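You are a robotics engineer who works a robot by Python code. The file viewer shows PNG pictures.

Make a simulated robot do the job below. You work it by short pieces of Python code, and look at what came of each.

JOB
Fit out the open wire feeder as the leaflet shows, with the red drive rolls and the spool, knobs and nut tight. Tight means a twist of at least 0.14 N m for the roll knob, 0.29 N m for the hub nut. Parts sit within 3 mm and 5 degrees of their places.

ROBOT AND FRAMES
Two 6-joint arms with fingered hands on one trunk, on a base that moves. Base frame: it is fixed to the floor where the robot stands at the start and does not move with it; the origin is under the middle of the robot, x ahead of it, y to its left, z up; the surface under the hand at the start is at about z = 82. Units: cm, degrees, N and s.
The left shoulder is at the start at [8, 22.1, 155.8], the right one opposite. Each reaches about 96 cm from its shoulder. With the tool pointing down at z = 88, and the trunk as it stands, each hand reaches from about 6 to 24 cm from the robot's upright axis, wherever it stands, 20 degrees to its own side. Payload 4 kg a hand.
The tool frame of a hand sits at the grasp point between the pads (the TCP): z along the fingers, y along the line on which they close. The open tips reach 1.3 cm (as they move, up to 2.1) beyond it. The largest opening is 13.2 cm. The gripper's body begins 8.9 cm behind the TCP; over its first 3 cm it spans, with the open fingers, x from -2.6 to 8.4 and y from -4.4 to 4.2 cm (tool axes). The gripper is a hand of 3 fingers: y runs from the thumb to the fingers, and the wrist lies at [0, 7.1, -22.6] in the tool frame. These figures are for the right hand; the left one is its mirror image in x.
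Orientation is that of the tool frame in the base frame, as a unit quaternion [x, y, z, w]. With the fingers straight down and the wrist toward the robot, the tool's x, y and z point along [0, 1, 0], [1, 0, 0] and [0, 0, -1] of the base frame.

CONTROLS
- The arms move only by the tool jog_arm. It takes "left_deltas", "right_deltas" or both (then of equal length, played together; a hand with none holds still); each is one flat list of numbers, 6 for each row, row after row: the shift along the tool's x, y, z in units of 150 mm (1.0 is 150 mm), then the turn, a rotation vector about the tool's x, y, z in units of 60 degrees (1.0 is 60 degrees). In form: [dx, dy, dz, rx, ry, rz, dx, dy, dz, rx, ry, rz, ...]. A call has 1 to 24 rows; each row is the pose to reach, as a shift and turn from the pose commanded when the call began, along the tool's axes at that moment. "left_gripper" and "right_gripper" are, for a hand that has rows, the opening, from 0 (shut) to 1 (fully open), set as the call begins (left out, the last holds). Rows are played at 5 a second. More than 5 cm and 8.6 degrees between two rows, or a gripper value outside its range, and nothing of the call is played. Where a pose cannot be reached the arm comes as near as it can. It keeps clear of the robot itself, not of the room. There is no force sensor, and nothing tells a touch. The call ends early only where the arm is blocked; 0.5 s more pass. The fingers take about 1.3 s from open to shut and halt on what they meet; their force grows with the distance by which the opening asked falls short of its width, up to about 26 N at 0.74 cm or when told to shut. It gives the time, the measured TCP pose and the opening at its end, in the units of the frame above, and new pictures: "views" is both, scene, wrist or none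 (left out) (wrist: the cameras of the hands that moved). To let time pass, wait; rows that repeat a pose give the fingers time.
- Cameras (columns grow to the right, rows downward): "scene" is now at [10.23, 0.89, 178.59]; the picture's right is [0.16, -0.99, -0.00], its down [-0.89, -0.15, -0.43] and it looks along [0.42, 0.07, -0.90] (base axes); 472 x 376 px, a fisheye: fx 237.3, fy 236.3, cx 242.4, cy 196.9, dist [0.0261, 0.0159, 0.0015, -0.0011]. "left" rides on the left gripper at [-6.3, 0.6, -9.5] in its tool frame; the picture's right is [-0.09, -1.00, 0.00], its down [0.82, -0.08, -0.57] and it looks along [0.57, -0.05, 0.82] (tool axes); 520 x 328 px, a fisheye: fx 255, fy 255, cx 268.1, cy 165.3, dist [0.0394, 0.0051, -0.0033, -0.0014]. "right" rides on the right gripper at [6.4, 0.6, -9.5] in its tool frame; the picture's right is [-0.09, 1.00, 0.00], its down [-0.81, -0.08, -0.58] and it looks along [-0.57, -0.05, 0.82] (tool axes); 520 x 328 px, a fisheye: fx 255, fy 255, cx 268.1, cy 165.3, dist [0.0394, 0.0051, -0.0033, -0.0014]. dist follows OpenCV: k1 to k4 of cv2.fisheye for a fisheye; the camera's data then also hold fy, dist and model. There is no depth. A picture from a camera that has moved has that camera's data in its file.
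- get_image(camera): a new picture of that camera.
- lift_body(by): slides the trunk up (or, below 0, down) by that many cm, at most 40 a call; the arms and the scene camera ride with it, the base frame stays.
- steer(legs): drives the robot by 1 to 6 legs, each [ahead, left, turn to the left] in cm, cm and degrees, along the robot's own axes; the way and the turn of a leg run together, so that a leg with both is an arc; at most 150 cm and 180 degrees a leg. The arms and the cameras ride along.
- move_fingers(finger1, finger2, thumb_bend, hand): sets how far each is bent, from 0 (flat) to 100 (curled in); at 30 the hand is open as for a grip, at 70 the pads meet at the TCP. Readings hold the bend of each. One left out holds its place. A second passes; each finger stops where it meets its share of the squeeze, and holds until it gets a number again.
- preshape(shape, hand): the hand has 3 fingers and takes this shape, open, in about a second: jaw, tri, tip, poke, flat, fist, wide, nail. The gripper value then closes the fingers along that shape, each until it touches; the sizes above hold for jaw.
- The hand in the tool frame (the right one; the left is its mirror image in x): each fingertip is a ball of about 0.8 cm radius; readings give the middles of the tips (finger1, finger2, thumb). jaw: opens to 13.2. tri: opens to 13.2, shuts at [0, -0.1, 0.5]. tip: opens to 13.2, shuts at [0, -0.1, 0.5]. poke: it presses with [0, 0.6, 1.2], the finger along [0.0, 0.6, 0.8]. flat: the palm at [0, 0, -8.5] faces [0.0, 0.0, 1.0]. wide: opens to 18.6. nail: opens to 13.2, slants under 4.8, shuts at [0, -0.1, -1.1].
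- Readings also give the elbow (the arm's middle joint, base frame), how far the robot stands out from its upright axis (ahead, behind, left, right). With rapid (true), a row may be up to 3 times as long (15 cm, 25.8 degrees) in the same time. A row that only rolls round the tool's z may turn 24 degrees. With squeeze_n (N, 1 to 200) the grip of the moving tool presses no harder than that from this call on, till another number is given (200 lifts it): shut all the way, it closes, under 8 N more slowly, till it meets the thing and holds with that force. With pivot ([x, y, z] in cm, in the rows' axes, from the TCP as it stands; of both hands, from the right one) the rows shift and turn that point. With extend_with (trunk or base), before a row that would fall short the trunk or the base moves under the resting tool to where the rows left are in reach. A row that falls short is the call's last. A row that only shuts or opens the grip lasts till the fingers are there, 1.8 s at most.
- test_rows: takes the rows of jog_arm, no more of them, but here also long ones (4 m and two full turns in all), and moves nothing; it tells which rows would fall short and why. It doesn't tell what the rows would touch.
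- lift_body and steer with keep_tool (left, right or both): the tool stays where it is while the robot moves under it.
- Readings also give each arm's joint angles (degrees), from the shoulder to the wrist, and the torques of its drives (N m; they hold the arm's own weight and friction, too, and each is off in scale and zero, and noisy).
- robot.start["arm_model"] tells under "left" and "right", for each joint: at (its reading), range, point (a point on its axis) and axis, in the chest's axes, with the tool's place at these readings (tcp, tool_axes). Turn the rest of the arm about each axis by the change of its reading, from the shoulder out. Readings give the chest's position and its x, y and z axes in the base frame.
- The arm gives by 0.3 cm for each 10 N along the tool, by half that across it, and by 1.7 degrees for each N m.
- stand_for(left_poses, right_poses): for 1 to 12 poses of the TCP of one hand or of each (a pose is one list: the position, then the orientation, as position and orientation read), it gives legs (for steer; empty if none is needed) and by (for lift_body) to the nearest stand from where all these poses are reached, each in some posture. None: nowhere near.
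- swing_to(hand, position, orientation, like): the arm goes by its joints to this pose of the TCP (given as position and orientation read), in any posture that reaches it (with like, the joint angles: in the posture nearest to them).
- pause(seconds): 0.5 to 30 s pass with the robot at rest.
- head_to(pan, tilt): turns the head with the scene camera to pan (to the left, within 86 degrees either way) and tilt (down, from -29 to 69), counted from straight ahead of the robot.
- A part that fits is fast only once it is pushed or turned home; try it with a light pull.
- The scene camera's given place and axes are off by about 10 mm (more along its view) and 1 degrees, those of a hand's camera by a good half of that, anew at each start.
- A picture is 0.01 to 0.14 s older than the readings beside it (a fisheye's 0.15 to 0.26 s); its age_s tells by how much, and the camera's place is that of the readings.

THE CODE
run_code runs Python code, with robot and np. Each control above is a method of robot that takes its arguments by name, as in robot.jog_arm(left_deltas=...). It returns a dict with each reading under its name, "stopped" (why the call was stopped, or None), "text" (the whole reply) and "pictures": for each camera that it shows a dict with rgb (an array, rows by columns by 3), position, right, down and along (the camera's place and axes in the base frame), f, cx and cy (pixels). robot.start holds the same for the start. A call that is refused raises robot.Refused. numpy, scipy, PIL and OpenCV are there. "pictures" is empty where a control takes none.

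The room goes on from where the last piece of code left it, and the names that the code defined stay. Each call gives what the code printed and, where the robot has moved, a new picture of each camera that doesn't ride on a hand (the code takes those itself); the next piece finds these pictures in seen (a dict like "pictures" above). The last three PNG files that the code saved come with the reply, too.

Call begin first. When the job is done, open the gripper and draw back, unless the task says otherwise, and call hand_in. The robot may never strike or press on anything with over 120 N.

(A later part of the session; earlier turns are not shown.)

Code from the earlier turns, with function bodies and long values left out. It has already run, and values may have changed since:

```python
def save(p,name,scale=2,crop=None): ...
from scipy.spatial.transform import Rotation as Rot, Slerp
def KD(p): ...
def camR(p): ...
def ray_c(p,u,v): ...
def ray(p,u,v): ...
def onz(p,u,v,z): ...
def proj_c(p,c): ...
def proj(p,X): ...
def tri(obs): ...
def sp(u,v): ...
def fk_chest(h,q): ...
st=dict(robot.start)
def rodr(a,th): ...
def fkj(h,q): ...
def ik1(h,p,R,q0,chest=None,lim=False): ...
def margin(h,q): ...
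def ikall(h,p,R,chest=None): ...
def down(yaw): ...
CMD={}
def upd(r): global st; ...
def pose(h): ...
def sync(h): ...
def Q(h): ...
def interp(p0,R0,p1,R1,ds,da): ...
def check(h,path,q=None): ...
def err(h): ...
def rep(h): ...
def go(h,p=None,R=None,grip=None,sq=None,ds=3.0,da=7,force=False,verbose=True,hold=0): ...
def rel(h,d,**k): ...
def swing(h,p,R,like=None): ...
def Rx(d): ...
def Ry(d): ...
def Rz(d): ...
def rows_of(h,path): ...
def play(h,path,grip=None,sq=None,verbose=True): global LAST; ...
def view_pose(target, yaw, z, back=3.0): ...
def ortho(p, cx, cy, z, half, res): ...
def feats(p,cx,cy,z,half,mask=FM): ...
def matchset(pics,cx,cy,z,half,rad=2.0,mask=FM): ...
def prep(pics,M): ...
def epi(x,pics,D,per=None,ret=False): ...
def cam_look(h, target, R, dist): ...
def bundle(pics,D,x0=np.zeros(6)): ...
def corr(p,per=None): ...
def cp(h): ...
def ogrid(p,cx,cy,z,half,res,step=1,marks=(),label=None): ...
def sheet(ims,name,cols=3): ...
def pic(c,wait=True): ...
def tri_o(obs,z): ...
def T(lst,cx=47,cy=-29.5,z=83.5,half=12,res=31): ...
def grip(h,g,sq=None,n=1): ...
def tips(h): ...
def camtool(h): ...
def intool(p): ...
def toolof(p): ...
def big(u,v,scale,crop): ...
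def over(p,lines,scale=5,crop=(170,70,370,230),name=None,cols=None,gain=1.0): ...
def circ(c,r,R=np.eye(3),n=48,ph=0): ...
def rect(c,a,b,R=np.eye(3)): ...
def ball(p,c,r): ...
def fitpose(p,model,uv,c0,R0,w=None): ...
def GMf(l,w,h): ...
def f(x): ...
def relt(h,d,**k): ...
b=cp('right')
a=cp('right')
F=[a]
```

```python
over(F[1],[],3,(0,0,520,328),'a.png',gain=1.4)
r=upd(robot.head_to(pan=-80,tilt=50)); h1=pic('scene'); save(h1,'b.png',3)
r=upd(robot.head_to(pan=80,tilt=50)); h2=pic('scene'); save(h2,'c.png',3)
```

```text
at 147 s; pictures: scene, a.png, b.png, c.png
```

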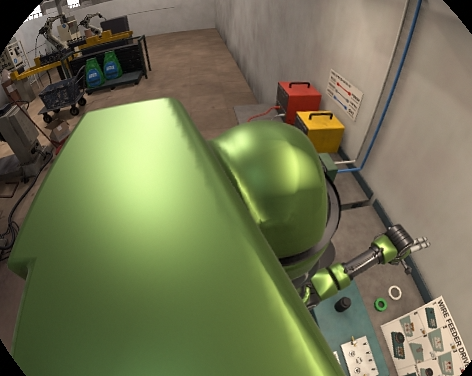

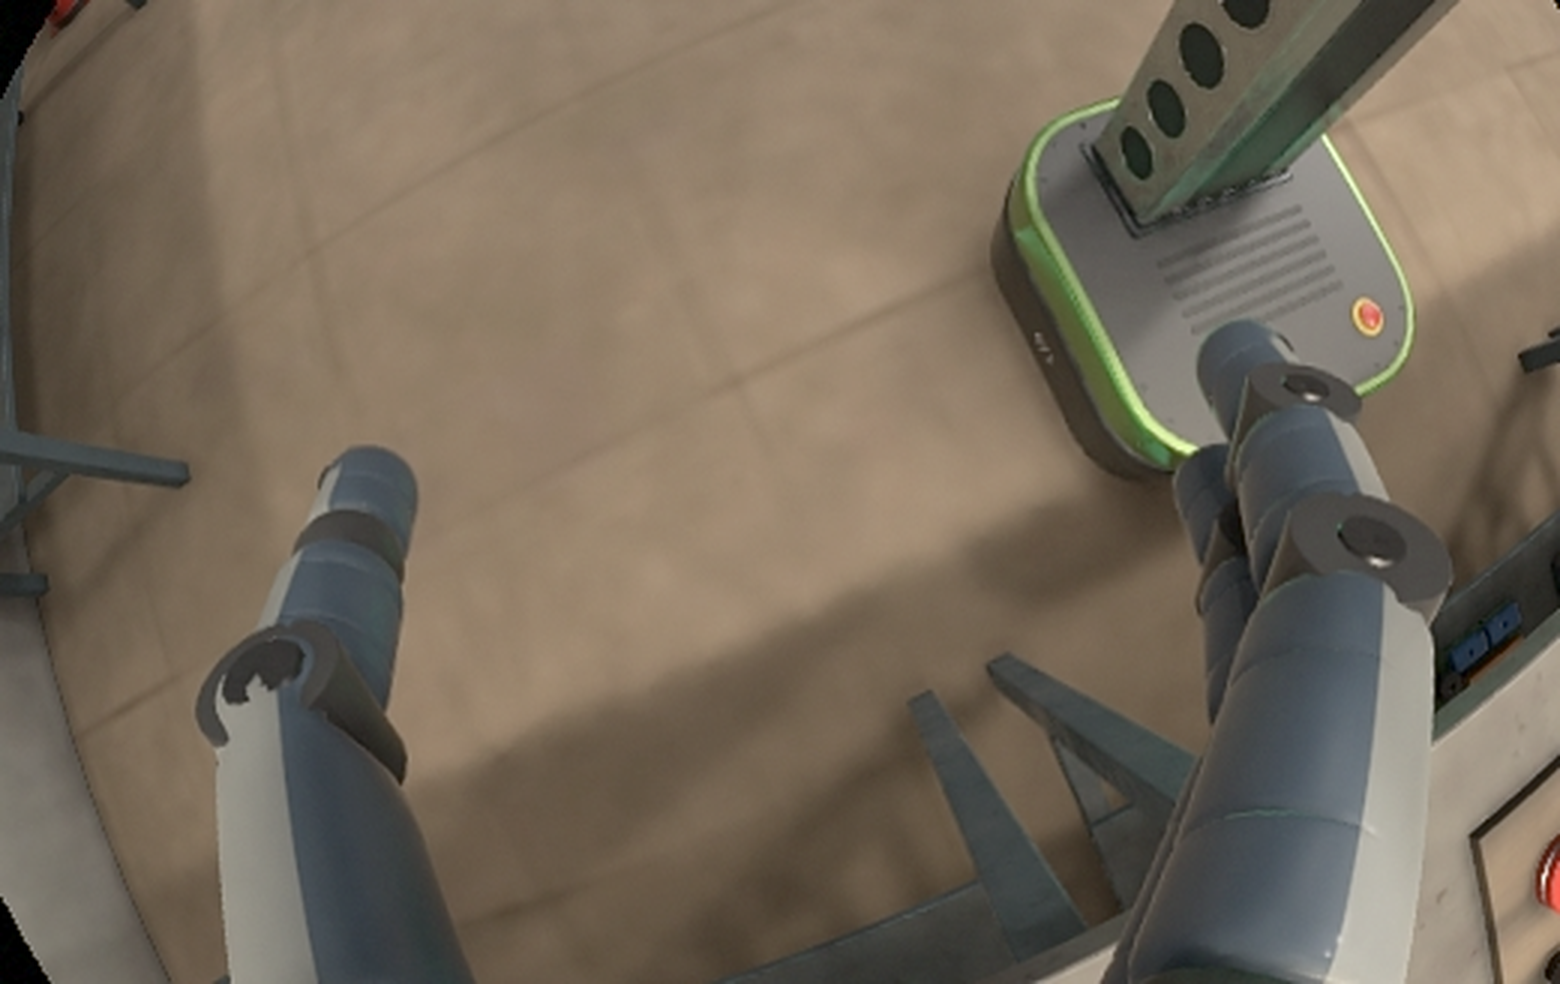

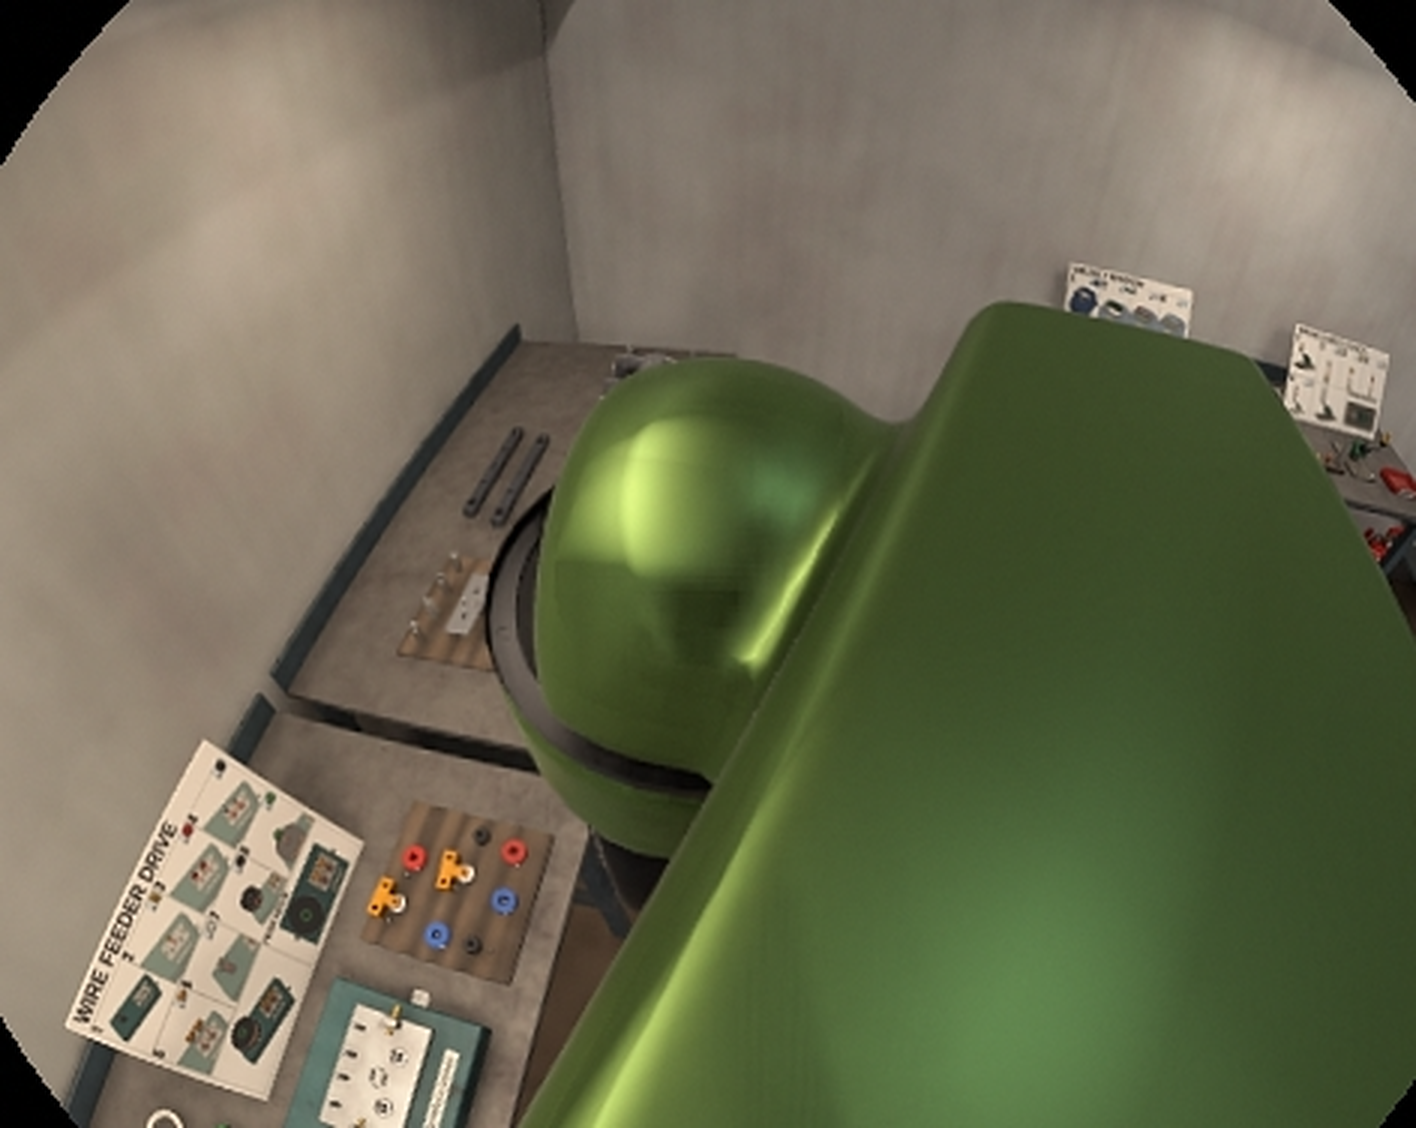

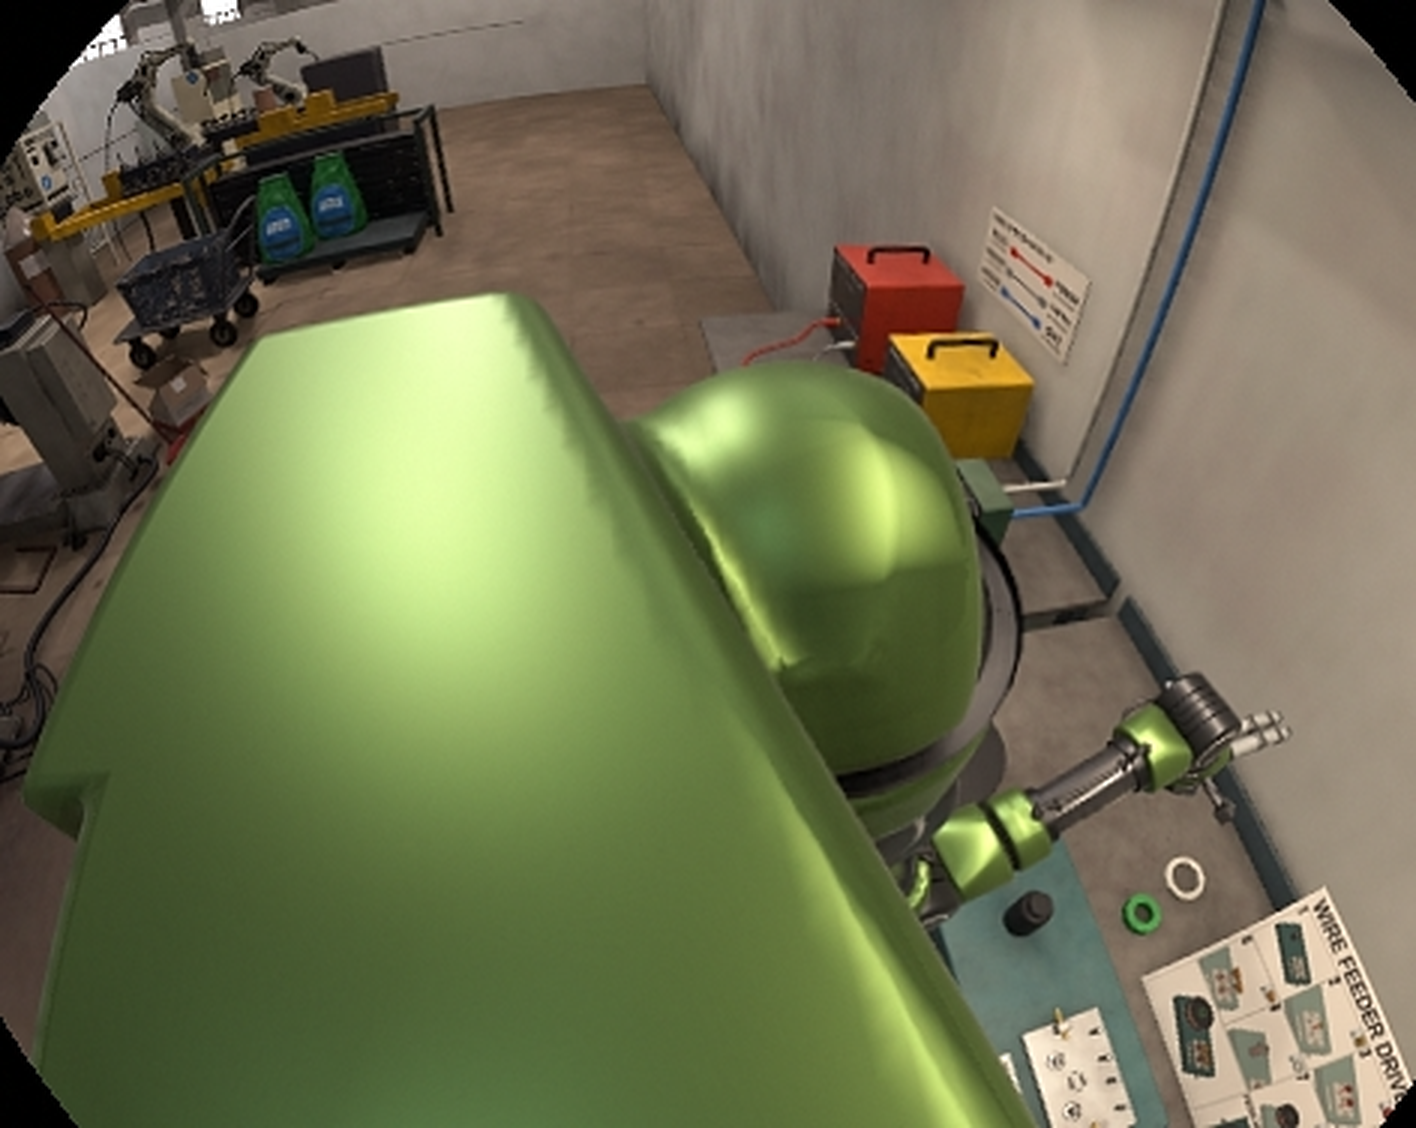

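```python
r=upd(robot.head_to(pan=-25,tilt=55)); h1=pic('scene'); save(h1,'b.png',5,(170,130,472,320))
go('right',[20,-62,100],down(70))
go('right',[42,-80,108],down(75)); a=cp('right'); save(a,'a.png',3)
```

```text
r p [ 20.   -62.01  99.97] yaw 70.0 err [ 0.   -0.01 -0.03] [ 0.11 -0.02 -0.04] w 13.11 q [  67   -3    0  106  -27  -74 -136] t 151.8
r p [ 42.06 -80.26 108.06] yaw 74.9 err [ 0.06 -0.26  0.06] [ 0.01  0.11 -0.06] w 13.11 q [  55   42    0   55  -31  -71 -127] t 154.7
at 155 s; pictures: scene, b.png, a.png
```

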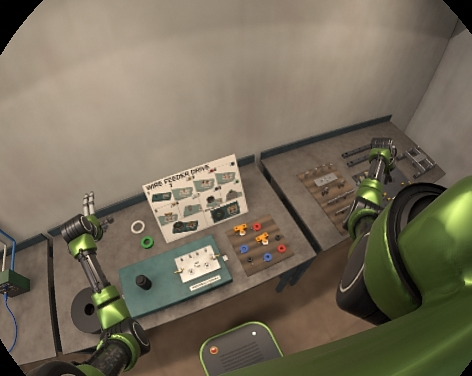

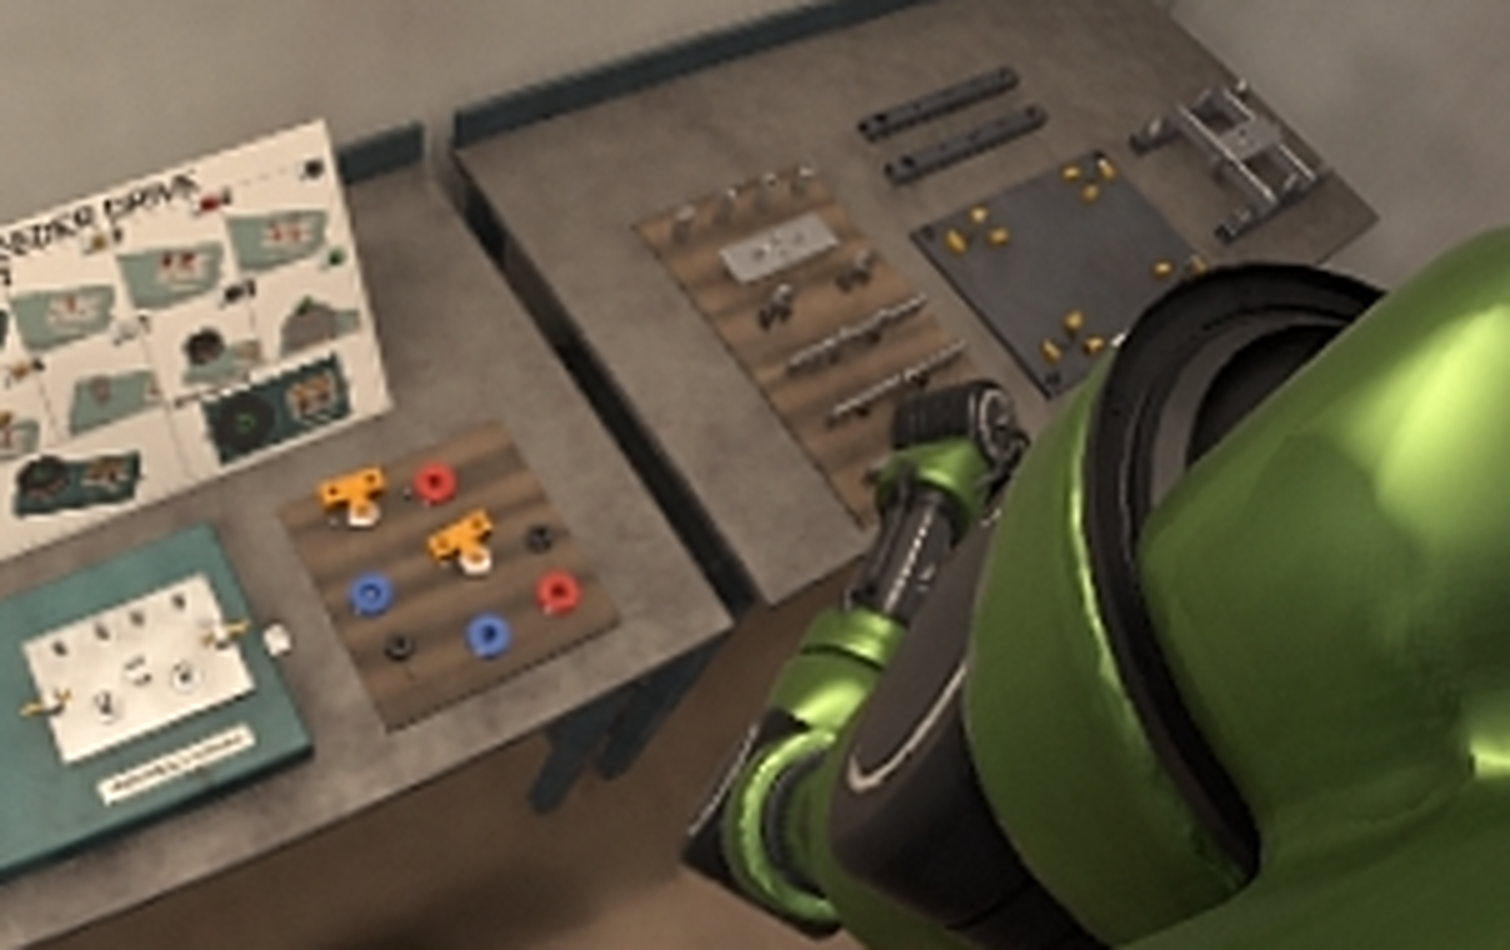

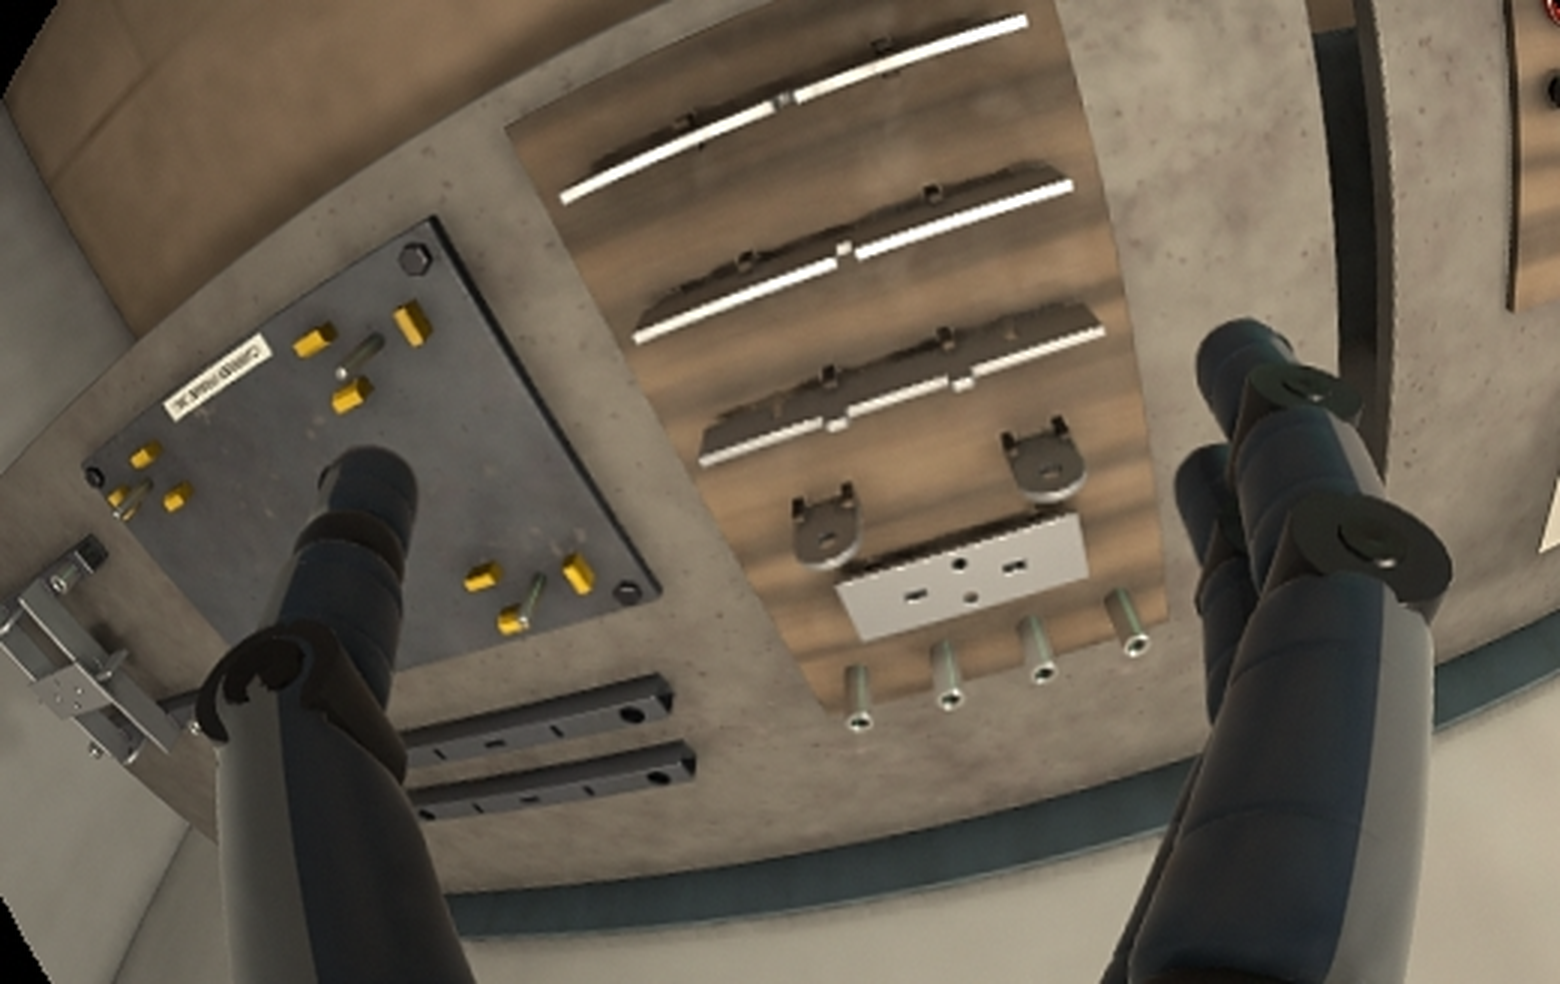

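```python
go('right',[42,-55,108],down(90))
r=upd(robot.head_to(pan=-5,tilt=55))
r=upd(robot.steer(legs=[[-70,0,0]])); print(r['stopped'],st['robot x, y, heading']); sync('left'); sync('right')
h1=pic('scene'); over(h1,[],4,(60,60,440,340),'a.png',gain=1.4)
```

```text
r p [ 42.19 -54.88 107.95] yaw 89.8 err [ 0.19  0.12 -0.05] [ 0.11  0.34 -0.23] w 13.11 q [  37   10    0  106  -31  -89 -134] t 157.7
None [-70.57, 0.49, -0.4]
at 163 s; pictures: scene, a.png
```

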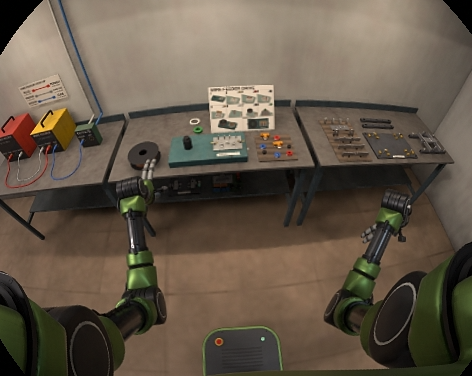

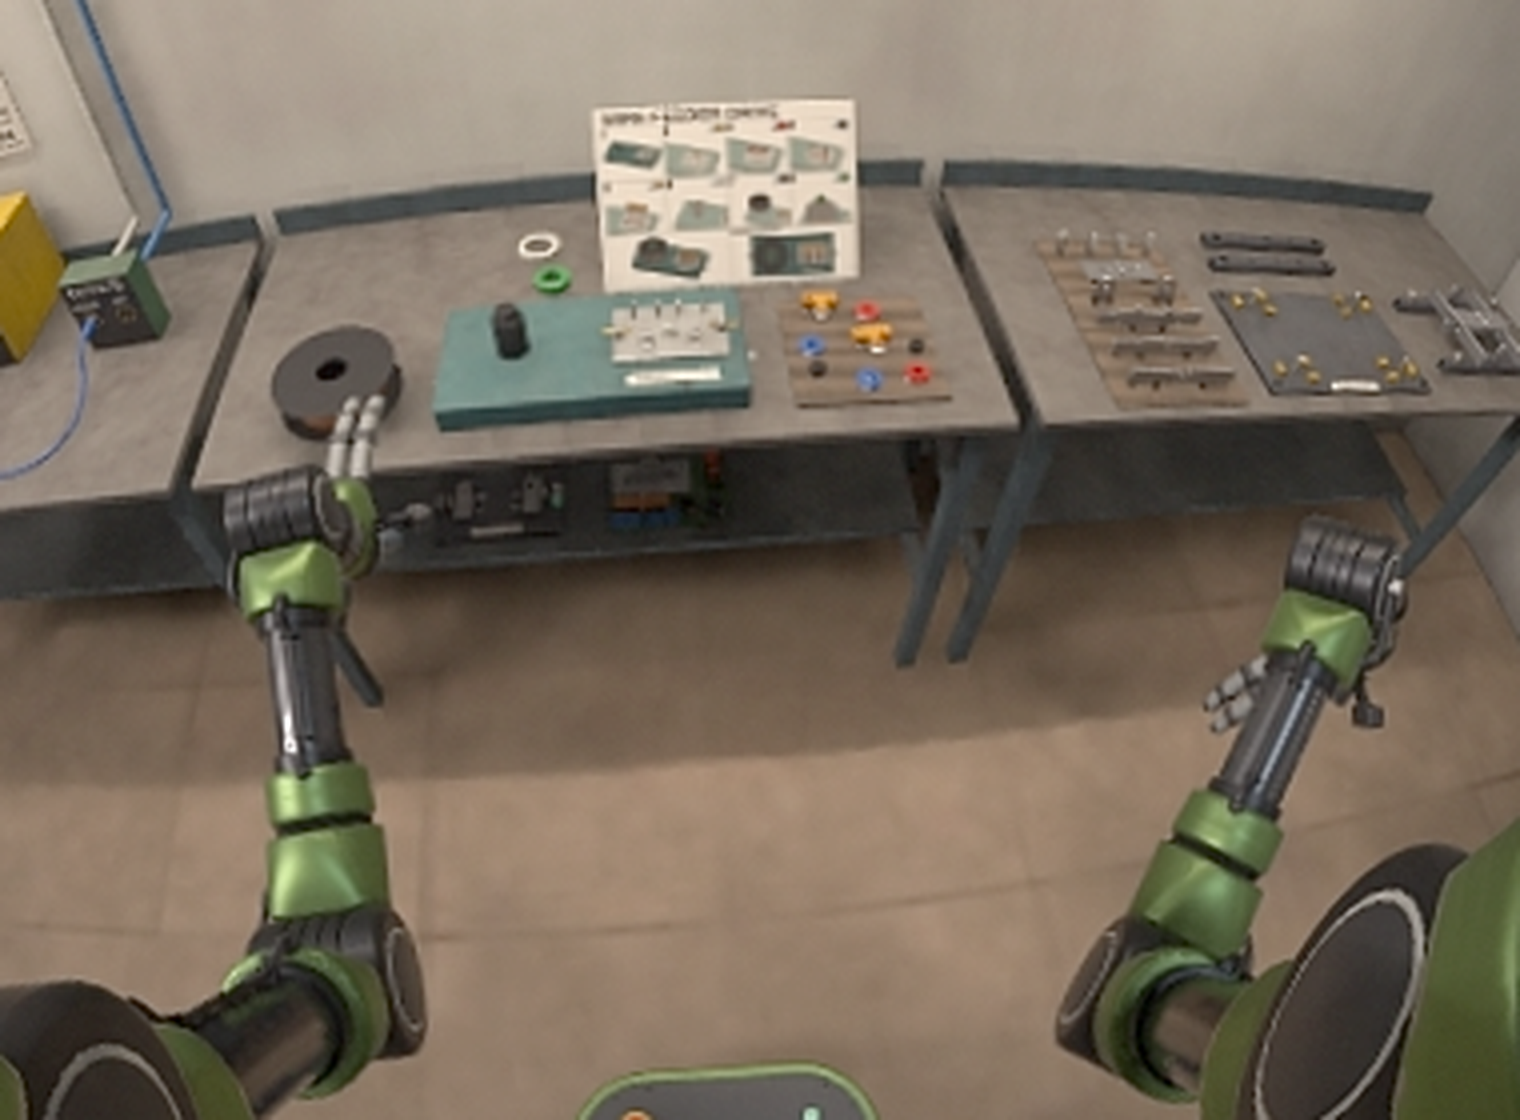

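```python
def body(by):
    while abs(by)>1e-6:
        b=float(np.clip(by,-40,40)); r=upd(robot.lift_body(by=b)); by-=b
        if r['stopped']: print('STOP',r['stopped']); break
    sync('left'); sync('right')
body(-45)
Rv=np.c_[[0,0,1.],[0,-1,0],[1,0,0]]
print(st['chest position'],CMD['right'][0],CMD['left'][0])
for q in ikall('right',[2,-48,60],Ry(-10)@Rv): print(margin('right',q),q)
r=upd(robot.head_to(pan=-10,tilt=40)); h1=pic('scene'); over(h1,[],4,(60,60,440,340),'a.png',gain=1.6)
```

```text
[-70.08, 0.14, 110.8] [-28.44 -55.04  62.98] [ 1.59 30.25 67.64]
at 171 s; pictures: scene, a.png
```

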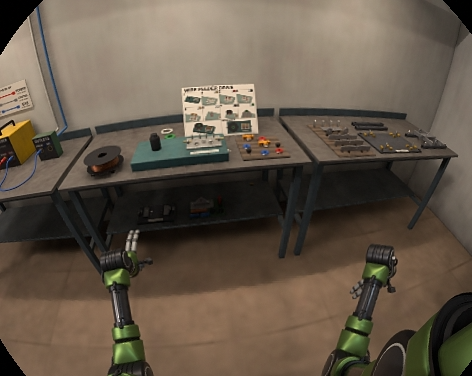

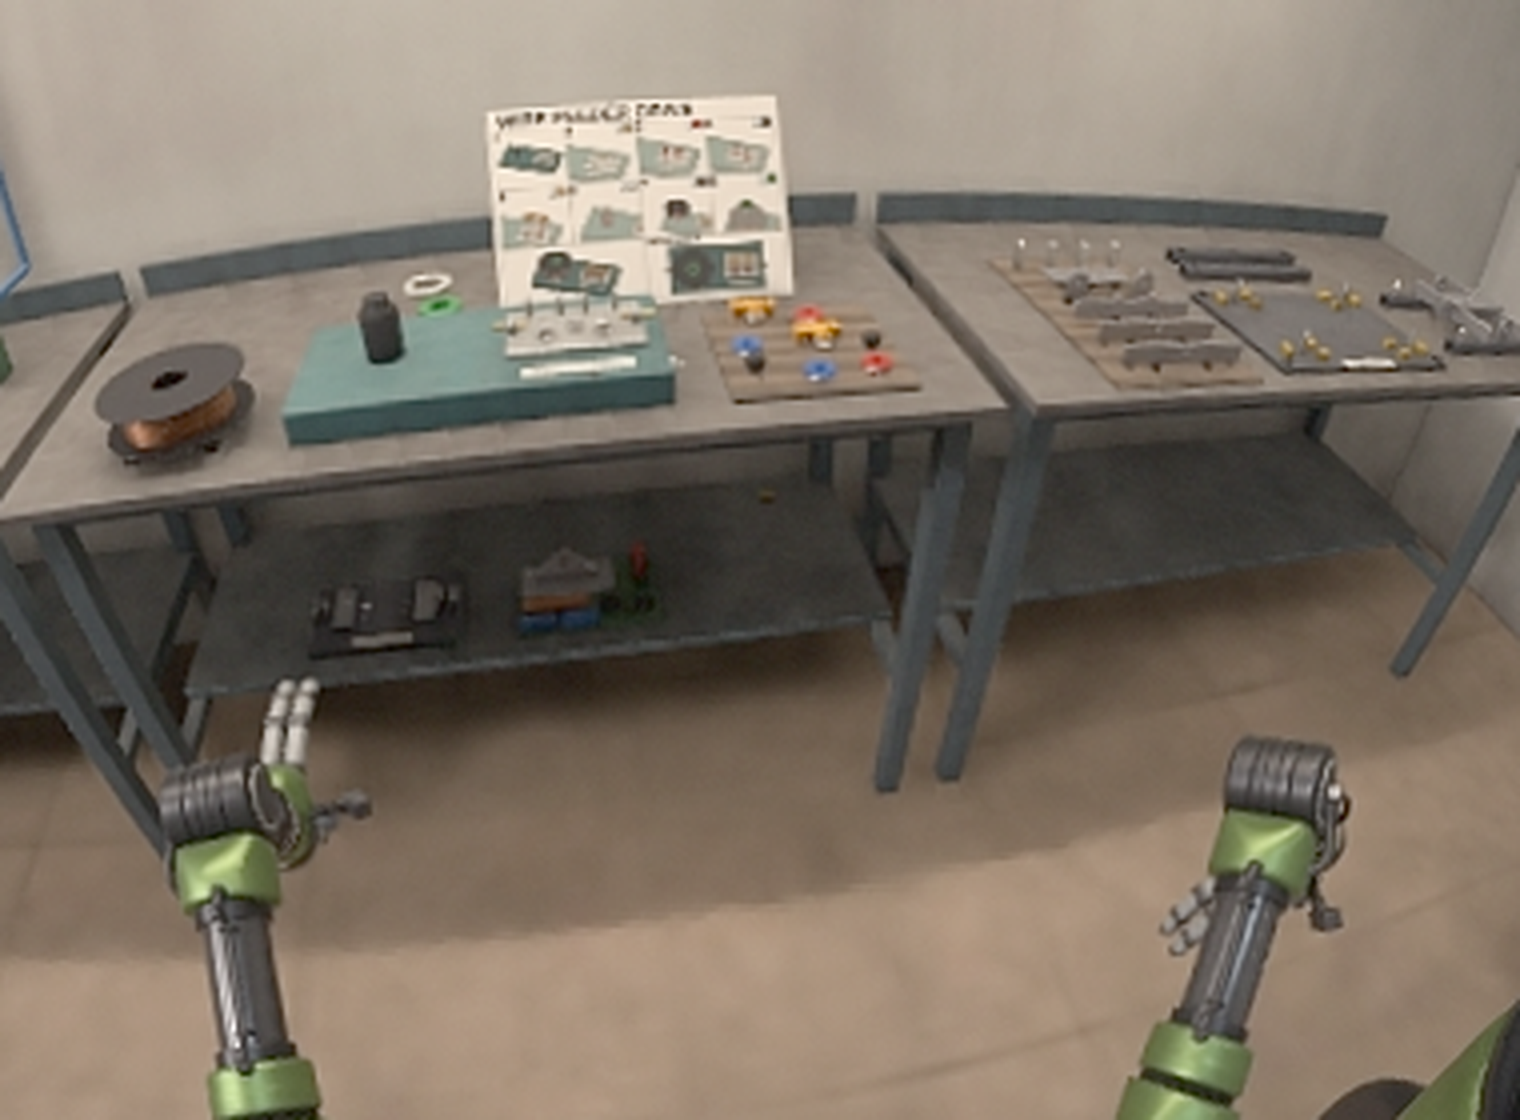

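```python
HA=h1
body(-33)
r=upd(robot.head_to(pan=-10,tilt=25)); HB=pic('scene'); over(HB,[],4,(60,60,440,340),'a.png',gain=1.6)
print(st['chest position'],CMD['right'][0],CMD['left'][0],st['trunk travel left (down, up)'])
```

```text
[-70.17, 0.2, 78.09] [-28.4  -54.92  29.96] [ 1.62 30.17 34.57] [-3.1, 80.9]
at 178 s; pictures: scene, a.png
```

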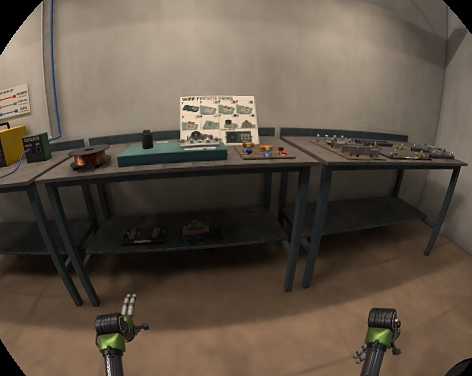

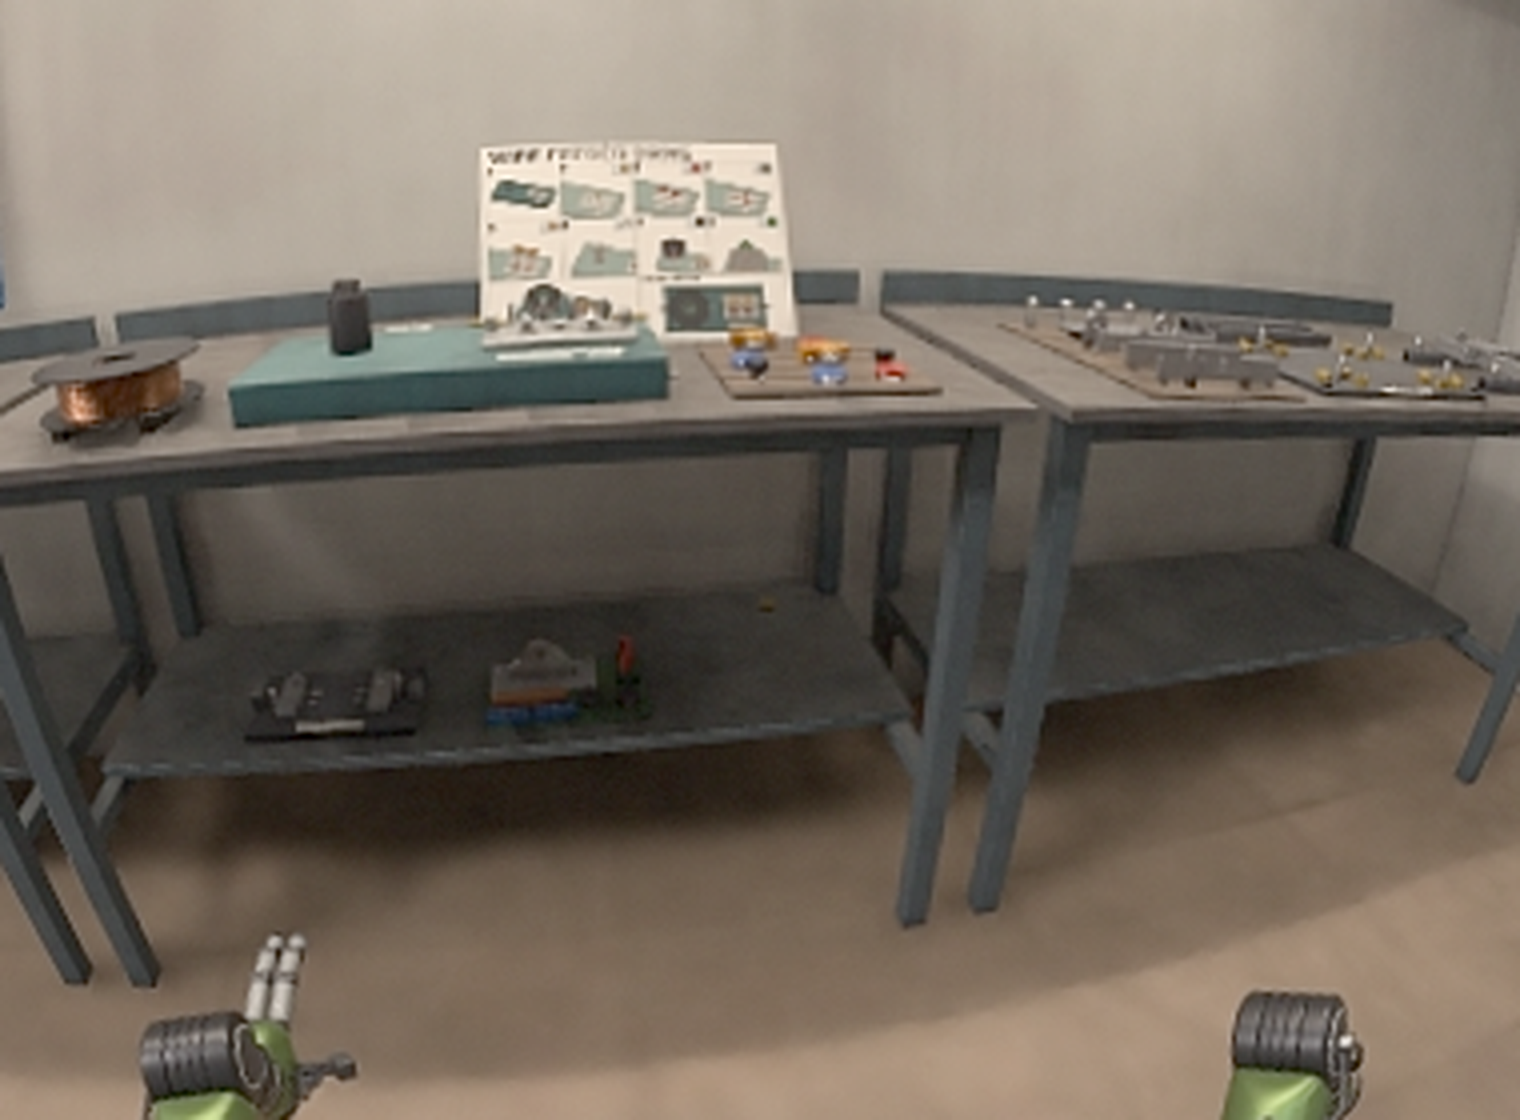

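```python
c4=(60,60,440,340)
def T2(a,b): return tri([(HA,*big(*a,4,c4)),(HB,*big(*b,4,c4))])
print('thing',T2((766,497),(766,605)))
print('shelf FR',T2((888,613),(912,714)))
print('shelf FL',T2((190,692),(105,772)))
print('leg foot',T2((887,792),(912,925)))
print('table FR',T2((1010,407),(1036,407)))
print('back leg base',T2((820,482),(826,594)))
print('red thing top',T2((638,546),(625,637)))
for x in (35,36,37):
    d=ray(HB,*big(700,452,4,c4)); print('apron bottom',HB['position']+d*(x-HB['position'][0])/d[0])
print('shelf FR',onz(HB,*big(912,714,4,c4),25), 'foot',onz(HB,*big(912,925,4,c4),0))
```

```text
thing (array([ 82.29, -33.08,  29.74]), [array([-0.4, -0. ]), array([ 0.5, -0. ])])
shelf FR (array([ 50.31, -47.92,  26.97]), [array([0.1, 0. ]), array([-0.1, -0. ])])
shelf FL (array([48.22, 69.88, 29.43]), [array([-0.2,  0.1]), array([ 0.2, -0.1])])
leg foot (array([ 31.53, -44.74,   1.94]), [array([-0.5, -0.1]), array([0.6, 0.1])])
table FR (array([ 30.56, -50.96,  79.49]), [array([-1. , -0.2]), array([1.1, 0.1])])
back leg base (array([ 87.65, -45.17,  27.92]), [array([-0.3, -0. ]), array([0.3, 0. ])])
red thing top (array([63.47, -7.64, 36.87]), [array([-0.1,  0. ]), array([ 0.1, -0. ])])
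apron bottom [ 35.   -14.97  74.75]
apron bottom [ 36.   -15.12  74.4 ]
apron bottom [ 37.   -15.26  74.05]
shelf FR [ 52.91 -49.13  25.  ] foot [ 33.3  -45.22   0.  ]
at 178 s; pictures: none, as the robot has not moved
```

```python
def armpts(h,q,chest):
    p,R,J,ps=fkj(h,q); return ps@np.array(st['chest axes'])+chest
for bx,cz in [(0,76),(6,76),(10,76)]:
    ch=np.array([bx+.4,-4,cz])
    for yaw in (60,90,120,150,210,240,270):
        o=ikall('right',[82,-33,29],down(yaw),ch)
        if o: 
            a=armpts('right',o[0],ch); print(bx,yaw,round(margin('right',o[0])),np.round(o[0]).astype(int),'elbow',a[2],'wrist',a[4])
        else: print(bx,yaw,None)
ch=np.array(st['chest position'])
for q in ([70,0,0,100,0,-60,0],[80,-10,0,110,0,-40,0]):
    p_,R_,_,ps=fkj('left',np.array(q,float)); print(q,p_+ch,ps+ch)
```

```text
0 60 None
0 90 None
0 120 None
0 150 None
0 210 None
0 240 None
0 270 None
6 60 None
6 90 None
6 120 42 [   1   48    0   45  -35  -73 -116] elbow [ 44.12 -26.38  53.62] wrist [ 78.46 -26.88  51.56]
6 150 22 [   3   42    0   56  -19  -63 -150] elbow [ 41.53 -27.52  50.54] wrist [ 75.88 -29.46  51.56]
6 210 36 [  9  43   0  53  27 -66 136] elbow [ 41.95 -30.74  51.42] wrist [ 75.87 -36.53  51.56]
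6 240 35 [ 11  52   0  37  39 -78 104] elbow [ 45.   -32.3   55.85] wrist [ 78.46 -39.12  51.56]
6 270 None
10 60 15 [  1  62   0  18 145 100 120] elbow [ 52.62 -26.42  61.57] wrist [ 85.54 -26.88  51.56]
10 90 22 [  0  46   0  48 140  93  87] elbow [ 47.62 -25.94  52.97] wrist [ 82.01 -25.93  51.56]
10 120 36 [   1   38    0   62  -34  -79 -121] elbow [ 44.15 -26.35  49.07] wrist [ 78.46 -26.88  51.56]
10 150 20 [   3   34    0   70  -18  -68 -152] elbow [ 41.83 -27.41  47.02] wrist [ 75.88 -29.46  51.56]
10 210 34 [ 10  35   0  67  26 -72 138] elbow [ 42.23 -30.4   47.67] wrist [ 75.87 -36.53  51.56]
10 240 30 [ 12  41   0  57  38 -85 109] elbow [ 44.85 -31.82  50.44] wrist [ 78.46 -39.12  51.56]
10 270 17 [  12   51    0   39 -141   98 -100] elbow [ 48.6  -32.72  55.38] wrist [ 82.   -40.07  51.56]
[70, 0, 0, 100, 0, -60, 0] [-42.29  77.97  31.93] [[-62.68  22.48  88.46]
 [-62.65  22.47  78.1 ]
 [-61.24  25.99  40.6 ]
 [-57.32  36.73  38.77]
 [-49.5   58.26  42.81]
 [-47.94  62.48  37.44]]
[80, -10, 0, 110, 0, -40, 0] [-52.98  76.59  39.64] [[-62.68  22.48  88.46]
 [-62.65  22.47  78.1 ]
 [-63.02  19.69  40.52]
 [-61.03  30.95  38.67]
 [-57.06  53.51  42.7 ]
 [-55.99  59.48  39.2 ]]
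at 178 s; pictures: none, as the robot has not moved
```

```python
def fkw(h,q):
    p_,R_,_,_=fkj(h,np.array(q,float)); CA=np.array(st['chest axes']); return CA.T@p_+st['chest position'],CA.T@R_
def goq(h,q1,step=5,**k):
    q0=Q(h); q1=np.array(q1,float); n=int(np.ceil(np.abs(q1-q0).max()/step*1.3))
    while True:
        path=[fkw(h,q0+(q1-q0)*i/n) for i in range(1,n+1)]
        full=[CMD[h]]+path
        if max(np.linalg.norm(a[0]-b[0]) for a,b in zip(full,path))<4 and max(np.degrees(Rot.from_matrix(a[1].T@b[1]).magnitude()) for a,b in zip(full,path))<8: break
        n+=2
    return play(h,path,**k)
goq('left',[95,5,0,100,0,-70,0])
bx=st['robot x, y, heading'][0]
go('right',[bx+50,-27,36],down(120))
print(st['stands out'],st['right_elbow'])
r=upd(robot.steer(legs=[[45,-4,0.4]])); print(r['stopped'],st['robot x, y, heading']); sync('left'); sync('right')
a=cp('right'); over(a,[],3,(0,0,520,328),'a.png',gain=1.6)
```

```text
l p [-67.42  83.2   33.43] yaw 94.4 err [ 0.15 -0.01 -0.11] [-0.09  0.05 -0.25] w 13.19 q [ 95   5   0 100   0 -70   0] t 184.7
r p [-20.51 -26.74  35.9 ] yaw 120.0 err [-0.1   0.26 -0.1 ] [-0.58 -0.04  0.02] w 13.11 q [  -2    7    0  119  -36 -102 -133] t 187.2
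[55.1, 29.0, 86.5, 34.7] [-53.87, -21.71, 41.24]
None [-26.0, -3.85, 0.6]
at 191 s; pictures: scene, a.png
```

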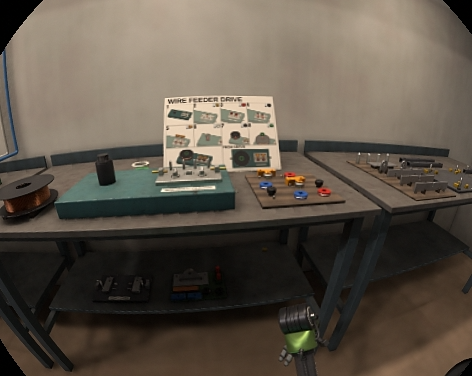

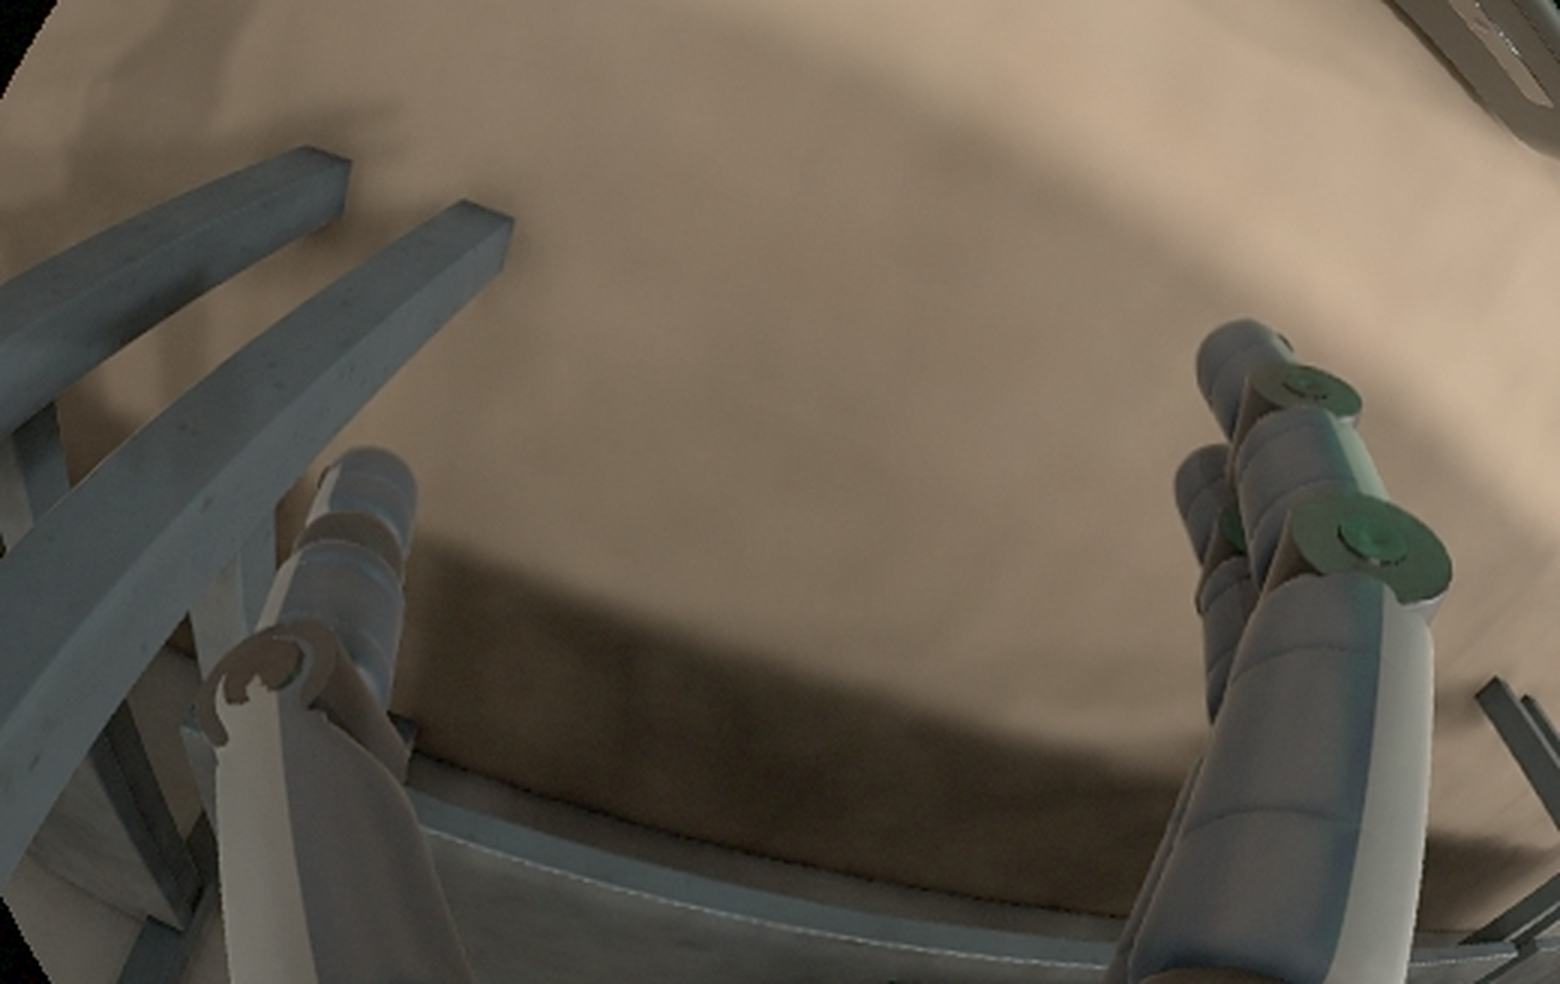

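```python
print('leg',onz(a,*big(513,222,3,(0,0)),0),onz(a,*big(463,200,3,(0,0)),0)); print(CMD['right'][0])
grip('right',.35,sq=6)
go('right',[30,-27,37],down(120))
r=upd(robot.steer(legs=[[20,0,-0.5]])); print(r['stopped'],st['robot x, y, heading']); sync('left'); sync('right')
rep('right')
a=cp('right'); over(a,[],3,(0,0,520,328),'a.png',gain=1.6)
```

```text
leg [ 36.59 -44.51   0.  ] [ 36.43 -48.13   0.  ]
[ 24.39 -30.13  35.92]
r p [ 30.14 -26.71  36.85] yaw 119.9 err [ 0.14  0.29 -0.15] [ 0.08  0.14 -0.09] w 4.7 q [  -6   16    0  108  -37 -103 -129] t 194.6
None [-5.54, -3.58, 0.0]
r p [ 49.92 -27.54  36.91] yaw 119.1 err [0. 0. 0.] [0. 0. 0.] w 4.7 q [  -6   16    0  109  -37 -103 -129] t 196.5
at 197 s; pictures: scene, a.png
```

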